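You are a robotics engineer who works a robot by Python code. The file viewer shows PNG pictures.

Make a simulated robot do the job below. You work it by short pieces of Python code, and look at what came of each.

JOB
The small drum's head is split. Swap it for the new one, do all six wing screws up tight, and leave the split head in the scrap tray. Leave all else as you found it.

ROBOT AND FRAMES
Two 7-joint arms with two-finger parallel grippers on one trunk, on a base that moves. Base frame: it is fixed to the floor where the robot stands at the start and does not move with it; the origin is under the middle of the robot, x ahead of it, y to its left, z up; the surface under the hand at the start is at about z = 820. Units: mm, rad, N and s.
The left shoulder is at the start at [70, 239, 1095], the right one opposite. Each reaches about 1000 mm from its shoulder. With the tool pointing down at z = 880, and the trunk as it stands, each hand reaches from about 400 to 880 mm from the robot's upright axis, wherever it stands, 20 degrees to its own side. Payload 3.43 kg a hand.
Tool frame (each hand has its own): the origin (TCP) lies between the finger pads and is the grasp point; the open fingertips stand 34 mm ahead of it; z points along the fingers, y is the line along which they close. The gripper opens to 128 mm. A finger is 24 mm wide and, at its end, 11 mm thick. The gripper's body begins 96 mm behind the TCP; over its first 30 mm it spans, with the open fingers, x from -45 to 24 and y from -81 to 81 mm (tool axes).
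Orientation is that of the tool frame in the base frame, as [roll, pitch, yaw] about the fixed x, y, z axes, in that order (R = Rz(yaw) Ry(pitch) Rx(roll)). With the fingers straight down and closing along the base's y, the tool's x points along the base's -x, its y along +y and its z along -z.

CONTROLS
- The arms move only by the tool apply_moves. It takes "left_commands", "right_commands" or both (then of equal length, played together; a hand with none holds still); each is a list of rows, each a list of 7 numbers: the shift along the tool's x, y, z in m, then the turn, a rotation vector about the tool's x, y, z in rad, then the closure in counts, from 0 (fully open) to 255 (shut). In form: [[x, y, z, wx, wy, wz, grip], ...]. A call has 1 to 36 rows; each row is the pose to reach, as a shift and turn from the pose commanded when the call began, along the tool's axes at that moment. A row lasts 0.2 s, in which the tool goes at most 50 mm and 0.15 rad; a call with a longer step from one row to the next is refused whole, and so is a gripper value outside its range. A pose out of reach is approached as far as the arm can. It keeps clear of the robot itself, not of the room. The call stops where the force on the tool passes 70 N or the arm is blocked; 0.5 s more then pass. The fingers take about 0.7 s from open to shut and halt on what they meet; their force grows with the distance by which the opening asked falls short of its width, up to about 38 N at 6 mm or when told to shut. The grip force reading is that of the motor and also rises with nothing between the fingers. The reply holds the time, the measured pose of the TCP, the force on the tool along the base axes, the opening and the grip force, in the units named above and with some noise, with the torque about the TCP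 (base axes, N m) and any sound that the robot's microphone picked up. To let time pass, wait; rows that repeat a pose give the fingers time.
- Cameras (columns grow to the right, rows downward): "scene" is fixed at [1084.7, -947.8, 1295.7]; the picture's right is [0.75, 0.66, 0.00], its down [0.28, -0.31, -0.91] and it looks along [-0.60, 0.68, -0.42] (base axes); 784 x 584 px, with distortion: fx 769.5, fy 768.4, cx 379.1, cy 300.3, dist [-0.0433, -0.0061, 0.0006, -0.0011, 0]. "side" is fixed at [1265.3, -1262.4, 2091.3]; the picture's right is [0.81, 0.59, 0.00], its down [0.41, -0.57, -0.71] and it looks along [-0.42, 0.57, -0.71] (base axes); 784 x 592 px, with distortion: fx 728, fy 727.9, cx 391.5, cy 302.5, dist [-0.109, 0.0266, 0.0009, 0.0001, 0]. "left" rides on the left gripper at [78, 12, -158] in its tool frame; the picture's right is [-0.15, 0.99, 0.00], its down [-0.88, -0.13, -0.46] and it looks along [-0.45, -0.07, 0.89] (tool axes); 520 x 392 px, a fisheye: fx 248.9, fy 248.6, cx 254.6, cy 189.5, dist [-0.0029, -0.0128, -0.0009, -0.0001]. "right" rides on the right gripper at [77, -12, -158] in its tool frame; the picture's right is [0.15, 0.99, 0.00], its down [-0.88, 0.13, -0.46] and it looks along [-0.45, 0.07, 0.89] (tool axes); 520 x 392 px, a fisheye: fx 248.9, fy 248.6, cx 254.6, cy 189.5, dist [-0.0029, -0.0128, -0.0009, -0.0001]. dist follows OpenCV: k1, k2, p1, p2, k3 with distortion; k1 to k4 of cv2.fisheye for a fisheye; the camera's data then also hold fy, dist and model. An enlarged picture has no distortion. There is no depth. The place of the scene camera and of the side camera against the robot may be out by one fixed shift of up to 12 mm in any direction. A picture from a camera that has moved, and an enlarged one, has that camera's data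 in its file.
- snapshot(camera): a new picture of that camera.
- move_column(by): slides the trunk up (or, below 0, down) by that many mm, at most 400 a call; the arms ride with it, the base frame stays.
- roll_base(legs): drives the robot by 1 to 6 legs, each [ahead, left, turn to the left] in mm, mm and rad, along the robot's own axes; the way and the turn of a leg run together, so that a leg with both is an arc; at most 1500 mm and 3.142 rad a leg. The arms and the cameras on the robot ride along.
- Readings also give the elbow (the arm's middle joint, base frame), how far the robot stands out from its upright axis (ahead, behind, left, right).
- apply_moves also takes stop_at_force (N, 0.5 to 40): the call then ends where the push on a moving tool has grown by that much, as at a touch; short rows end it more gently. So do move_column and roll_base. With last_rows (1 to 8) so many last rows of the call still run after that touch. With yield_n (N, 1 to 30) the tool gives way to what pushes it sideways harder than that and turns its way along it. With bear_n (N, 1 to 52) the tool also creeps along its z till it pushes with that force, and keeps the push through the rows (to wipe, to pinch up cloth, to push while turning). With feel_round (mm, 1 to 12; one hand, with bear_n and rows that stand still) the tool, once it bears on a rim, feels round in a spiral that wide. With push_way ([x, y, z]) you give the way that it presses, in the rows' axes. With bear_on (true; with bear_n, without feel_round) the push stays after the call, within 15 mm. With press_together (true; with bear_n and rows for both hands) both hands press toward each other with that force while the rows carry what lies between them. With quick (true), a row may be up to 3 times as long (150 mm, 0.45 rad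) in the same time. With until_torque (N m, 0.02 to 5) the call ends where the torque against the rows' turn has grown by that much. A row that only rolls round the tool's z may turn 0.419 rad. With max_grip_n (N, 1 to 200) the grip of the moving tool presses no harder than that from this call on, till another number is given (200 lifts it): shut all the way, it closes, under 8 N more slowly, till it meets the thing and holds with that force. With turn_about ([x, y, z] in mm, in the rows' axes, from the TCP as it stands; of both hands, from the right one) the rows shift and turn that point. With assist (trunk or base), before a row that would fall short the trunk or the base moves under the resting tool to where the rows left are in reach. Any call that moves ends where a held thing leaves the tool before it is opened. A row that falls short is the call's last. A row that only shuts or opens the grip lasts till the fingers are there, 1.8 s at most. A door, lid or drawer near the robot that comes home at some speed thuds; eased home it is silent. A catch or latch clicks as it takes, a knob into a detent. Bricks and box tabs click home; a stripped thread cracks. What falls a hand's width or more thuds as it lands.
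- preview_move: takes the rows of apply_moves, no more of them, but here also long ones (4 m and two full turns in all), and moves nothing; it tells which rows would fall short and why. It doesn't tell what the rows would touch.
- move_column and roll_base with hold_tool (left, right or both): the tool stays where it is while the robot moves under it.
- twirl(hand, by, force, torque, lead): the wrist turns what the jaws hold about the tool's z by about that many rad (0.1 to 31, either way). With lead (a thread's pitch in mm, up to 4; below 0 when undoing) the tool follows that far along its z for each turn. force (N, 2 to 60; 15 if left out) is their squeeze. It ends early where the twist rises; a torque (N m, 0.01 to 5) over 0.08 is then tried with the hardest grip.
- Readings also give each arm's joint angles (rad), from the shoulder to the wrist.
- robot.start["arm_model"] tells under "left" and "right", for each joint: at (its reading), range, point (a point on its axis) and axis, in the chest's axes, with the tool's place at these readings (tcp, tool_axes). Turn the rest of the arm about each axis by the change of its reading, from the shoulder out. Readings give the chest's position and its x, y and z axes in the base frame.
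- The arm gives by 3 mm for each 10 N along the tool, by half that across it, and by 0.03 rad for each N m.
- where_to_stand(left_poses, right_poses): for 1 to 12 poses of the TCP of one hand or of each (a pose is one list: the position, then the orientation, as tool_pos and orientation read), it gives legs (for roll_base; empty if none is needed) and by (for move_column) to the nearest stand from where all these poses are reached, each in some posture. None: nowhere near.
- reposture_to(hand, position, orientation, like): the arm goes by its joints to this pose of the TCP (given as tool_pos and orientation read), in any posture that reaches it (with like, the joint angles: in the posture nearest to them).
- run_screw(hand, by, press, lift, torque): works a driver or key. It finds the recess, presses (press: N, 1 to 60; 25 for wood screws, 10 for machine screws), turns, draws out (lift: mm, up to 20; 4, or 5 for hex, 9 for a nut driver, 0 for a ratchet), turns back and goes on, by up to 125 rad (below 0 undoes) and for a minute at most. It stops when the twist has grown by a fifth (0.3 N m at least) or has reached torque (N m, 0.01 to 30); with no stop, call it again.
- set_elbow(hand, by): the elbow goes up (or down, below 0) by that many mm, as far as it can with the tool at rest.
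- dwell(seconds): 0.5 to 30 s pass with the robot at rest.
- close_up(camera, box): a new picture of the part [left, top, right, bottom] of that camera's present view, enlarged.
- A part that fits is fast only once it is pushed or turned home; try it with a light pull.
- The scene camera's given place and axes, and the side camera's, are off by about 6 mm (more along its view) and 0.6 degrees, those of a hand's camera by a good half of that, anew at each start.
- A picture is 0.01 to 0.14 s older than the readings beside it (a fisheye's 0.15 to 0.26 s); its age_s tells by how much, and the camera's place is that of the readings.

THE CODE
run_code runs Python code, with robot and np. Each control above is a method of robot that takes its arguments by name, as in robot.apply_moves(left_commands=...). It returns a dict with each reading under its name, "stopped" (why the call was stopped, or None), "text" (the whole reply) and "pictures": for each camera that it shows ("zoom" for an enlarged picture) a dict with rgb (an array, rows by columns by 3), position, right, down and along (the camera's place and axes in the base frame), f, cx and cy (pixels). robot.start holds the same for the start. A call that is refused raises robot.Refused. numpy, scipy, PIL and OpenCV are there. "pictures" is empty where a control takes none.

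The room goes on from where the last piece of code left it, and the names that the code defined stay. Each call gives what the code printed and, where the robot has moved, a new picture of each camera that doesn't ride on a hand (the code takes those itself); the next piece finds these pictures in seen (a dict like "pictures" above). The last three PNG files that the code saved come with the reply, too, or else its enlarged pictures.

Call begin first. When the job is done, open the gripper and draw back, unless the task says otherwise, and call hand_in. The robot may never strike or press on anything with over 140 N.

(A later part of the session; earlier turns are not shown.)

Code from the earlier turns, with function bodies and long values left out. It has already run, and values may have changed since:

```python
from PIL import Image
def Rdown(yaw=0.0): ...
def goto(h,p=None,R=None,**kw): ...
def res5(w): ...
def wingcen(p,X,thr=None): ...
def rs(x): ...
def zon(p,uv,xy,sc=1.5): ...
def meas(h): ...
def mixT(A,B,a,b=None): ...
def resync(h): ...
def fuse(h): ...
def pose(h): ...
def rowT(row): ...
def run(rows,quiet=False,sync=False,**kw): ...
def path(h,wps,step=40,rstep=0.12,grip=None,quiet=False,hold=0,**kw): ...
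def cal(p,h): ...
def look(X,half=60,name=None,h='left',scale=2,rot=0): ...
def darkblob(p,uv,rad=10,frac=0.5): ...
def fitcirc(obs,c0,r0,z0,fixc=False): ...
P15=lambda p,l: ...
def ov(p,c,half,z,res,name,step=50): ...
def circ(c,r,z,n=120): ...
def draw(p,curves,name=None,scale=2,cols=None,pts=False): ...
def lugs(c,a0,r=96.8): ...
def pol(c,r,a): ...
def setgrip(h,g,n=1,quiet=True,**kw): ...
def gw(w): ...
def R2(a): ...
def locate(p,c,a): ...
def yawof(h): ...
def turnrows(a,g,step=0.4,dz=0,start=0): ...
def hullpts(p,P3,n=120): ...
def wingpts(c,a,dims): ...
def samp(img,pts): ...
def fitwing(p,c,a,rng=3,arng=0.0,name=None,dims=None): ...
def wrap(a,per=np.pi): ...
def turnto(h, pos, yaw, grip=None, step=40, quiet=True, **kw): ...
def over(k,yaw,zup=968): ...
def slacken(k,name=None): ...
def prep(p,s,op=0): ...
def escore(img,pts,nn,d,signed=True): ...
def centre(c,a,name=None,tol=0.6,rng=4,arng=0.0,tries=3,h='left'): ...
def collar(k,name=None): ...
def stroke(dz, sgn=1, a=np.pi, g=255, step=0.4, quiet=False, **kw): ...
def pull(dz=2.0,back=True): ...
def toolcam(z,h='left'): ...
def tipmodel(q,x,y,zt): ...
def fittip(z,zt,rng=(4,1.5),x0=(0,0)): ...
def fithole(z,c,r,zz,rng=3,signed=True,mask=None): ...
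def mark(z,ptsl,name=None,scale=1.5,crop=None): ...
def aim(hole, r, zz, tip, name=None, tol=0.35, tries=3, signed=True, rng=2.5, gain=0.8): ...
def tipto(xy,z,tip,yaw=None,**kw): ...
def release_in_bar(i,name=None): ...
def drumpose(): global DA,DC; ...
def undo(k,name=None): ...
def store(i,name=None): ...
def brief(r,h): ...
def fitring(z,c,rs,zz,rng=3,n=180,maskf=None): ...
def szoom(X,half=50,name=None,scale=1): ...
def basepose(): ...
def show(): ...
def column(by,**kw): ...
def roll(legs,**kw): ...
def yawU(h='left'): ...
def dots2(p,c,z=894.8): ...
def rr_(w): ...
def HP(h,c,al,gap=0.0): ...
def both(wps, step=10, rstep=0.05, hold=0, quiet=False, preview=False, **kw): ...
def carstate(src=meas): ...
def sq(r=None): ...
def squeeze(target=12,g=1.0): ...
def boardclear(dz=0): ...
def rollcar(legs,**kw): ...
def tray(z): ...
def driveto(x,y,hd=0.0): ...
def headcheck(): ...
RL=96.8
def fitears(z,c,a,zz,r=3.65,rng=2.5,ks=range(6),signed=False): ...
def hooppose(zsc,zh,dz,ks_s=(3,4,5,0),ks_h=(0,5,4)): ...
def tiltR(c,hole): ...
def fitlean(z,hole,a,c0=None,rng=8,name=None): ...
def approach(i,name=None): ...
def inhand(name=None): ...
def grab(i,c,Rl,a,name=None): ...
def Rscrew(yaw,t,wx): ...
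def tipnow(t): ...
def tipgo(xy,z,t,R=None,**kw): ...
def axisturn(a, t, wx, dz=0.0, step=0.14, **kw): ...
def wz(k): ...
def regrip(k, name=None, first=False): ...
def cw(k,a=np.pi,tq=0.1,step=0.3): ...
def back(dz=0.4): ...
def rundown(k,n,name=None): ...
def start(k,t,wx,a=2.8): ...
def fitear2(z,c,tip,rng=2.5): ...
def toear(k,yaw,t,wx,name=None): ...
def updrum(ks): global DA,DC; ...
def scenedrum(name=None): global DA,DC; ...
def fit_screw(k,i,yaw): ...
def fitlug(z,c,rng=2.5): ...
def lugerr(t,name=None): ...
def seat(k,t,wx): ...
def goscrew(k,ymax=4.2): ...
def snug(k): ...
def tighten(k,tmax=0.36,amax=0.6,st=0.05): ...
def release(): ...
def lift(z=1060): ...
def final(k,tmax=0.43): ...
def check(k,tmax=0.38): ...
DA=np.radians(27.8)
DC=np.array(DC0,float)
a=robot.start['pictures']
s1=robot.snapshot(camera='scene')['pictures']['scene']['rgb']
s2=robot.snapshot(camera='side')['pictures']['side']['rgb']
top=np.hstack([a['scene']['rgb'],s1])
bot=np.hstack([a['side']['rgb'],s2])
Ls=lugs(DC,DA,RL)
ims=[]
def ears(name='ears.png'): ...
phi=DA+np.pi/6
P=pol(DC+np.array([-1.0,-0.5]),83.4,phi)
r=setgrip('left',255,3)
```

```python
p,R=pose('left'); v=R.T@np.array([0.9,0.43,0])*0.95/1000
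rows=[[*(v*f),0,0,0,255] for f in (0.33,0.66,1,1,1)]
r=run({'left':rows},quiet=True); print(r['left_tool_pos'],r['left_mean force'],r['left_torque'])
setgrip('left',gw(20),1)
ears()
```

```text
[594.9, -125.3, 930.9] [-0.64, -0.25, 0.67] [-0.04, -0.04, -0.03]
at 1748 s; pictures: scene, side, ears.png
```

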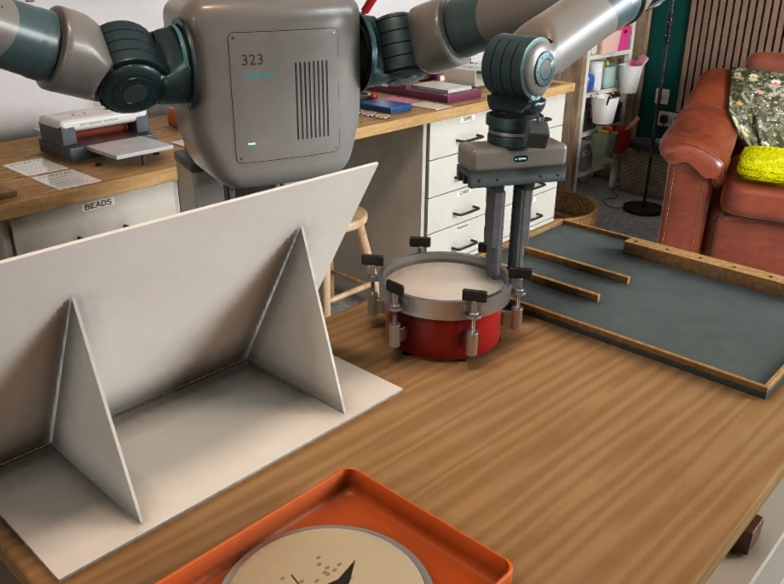

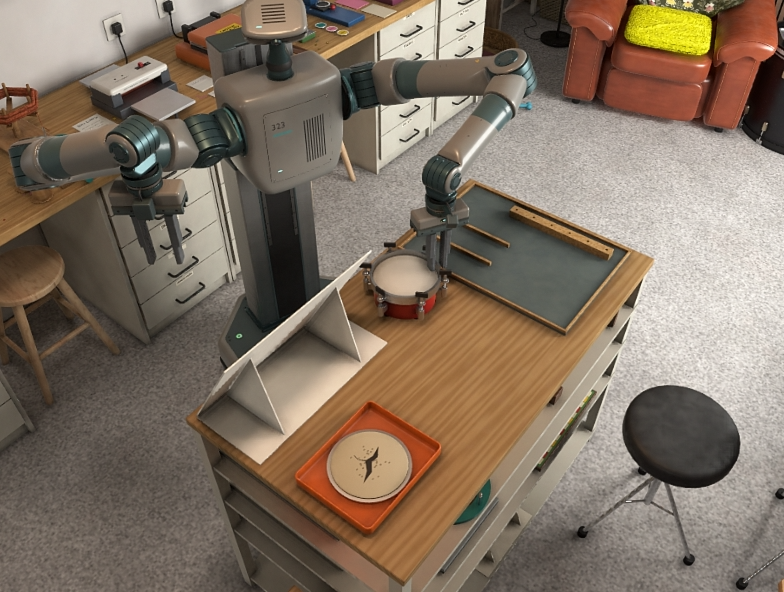

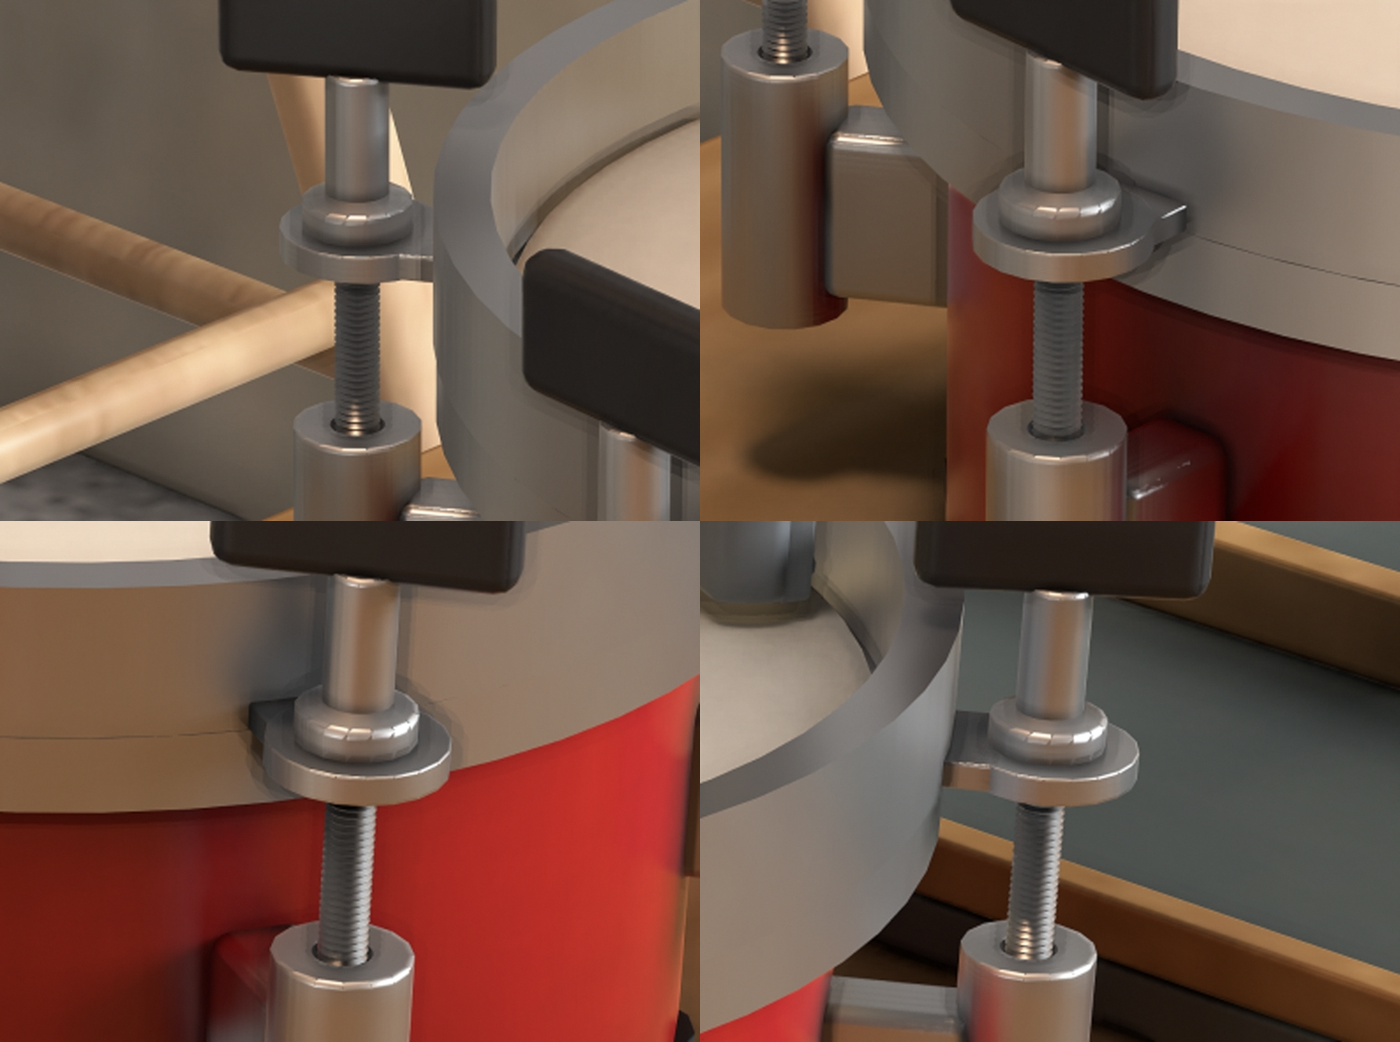

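```python
p,R=pose('left'); goto('left',[p[0],p[1],985],step=8,quiet=True); lift(1080)
goto('left',[540,60,1170],step=25,quiet=True,grip=0)
r=setgrip('right',0,2)
r=robot.dwell(seconds=2); print(r['left_tool_pos'],r['right_tool_pos'],r['left_grip_width'],r['right_grip_width'])
scenedrum()
z=szoom([*DC,875],105,'f1.png',1.3)
print([np.round(collar(k),2) if False else None for k in ()])
```

```text
[539.9, 60.0, 1169.5] [306.9, -660.0, 1193.0] 128.0 128.1
   drum [ 550.74 -195.63] 28.22 [5, 2, 0, 3, 1, 4] 0.49
[]
at 1757 s; pictures: scene, side, f1.png
```

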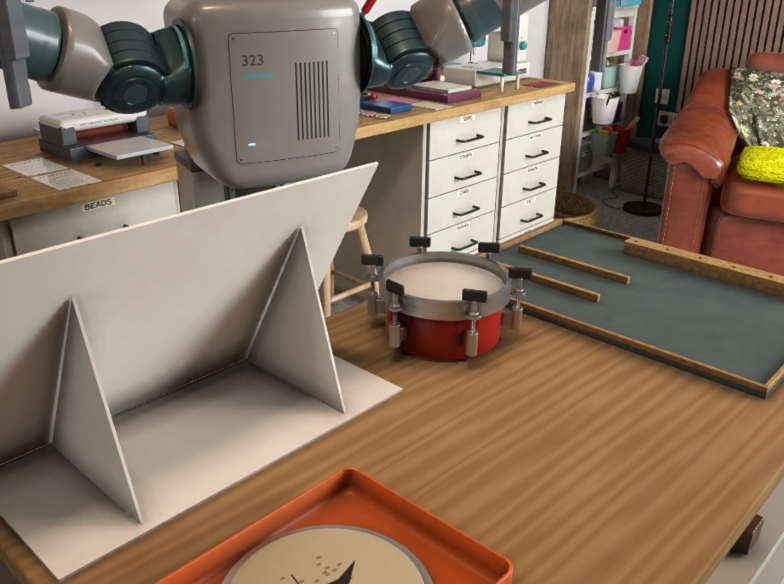

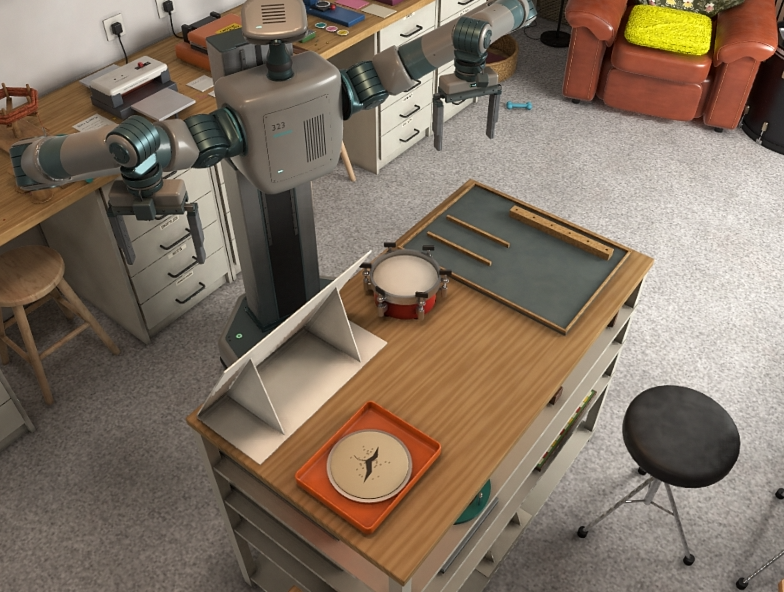

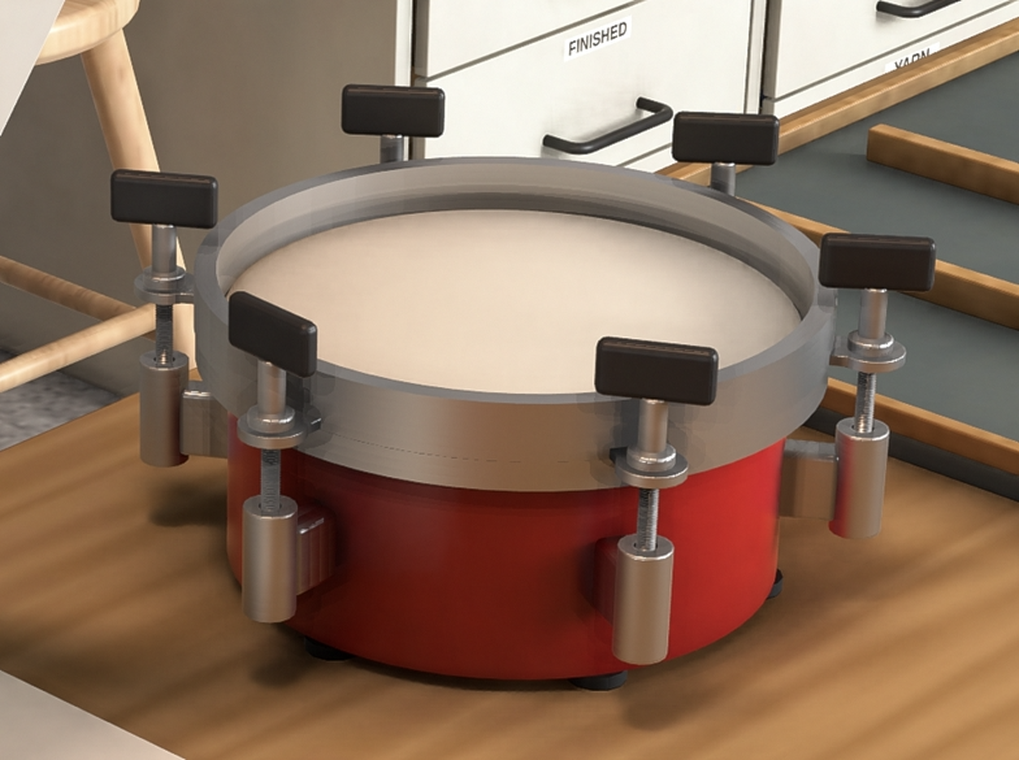

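Request:
hand_in()

```text
Handed in.
```

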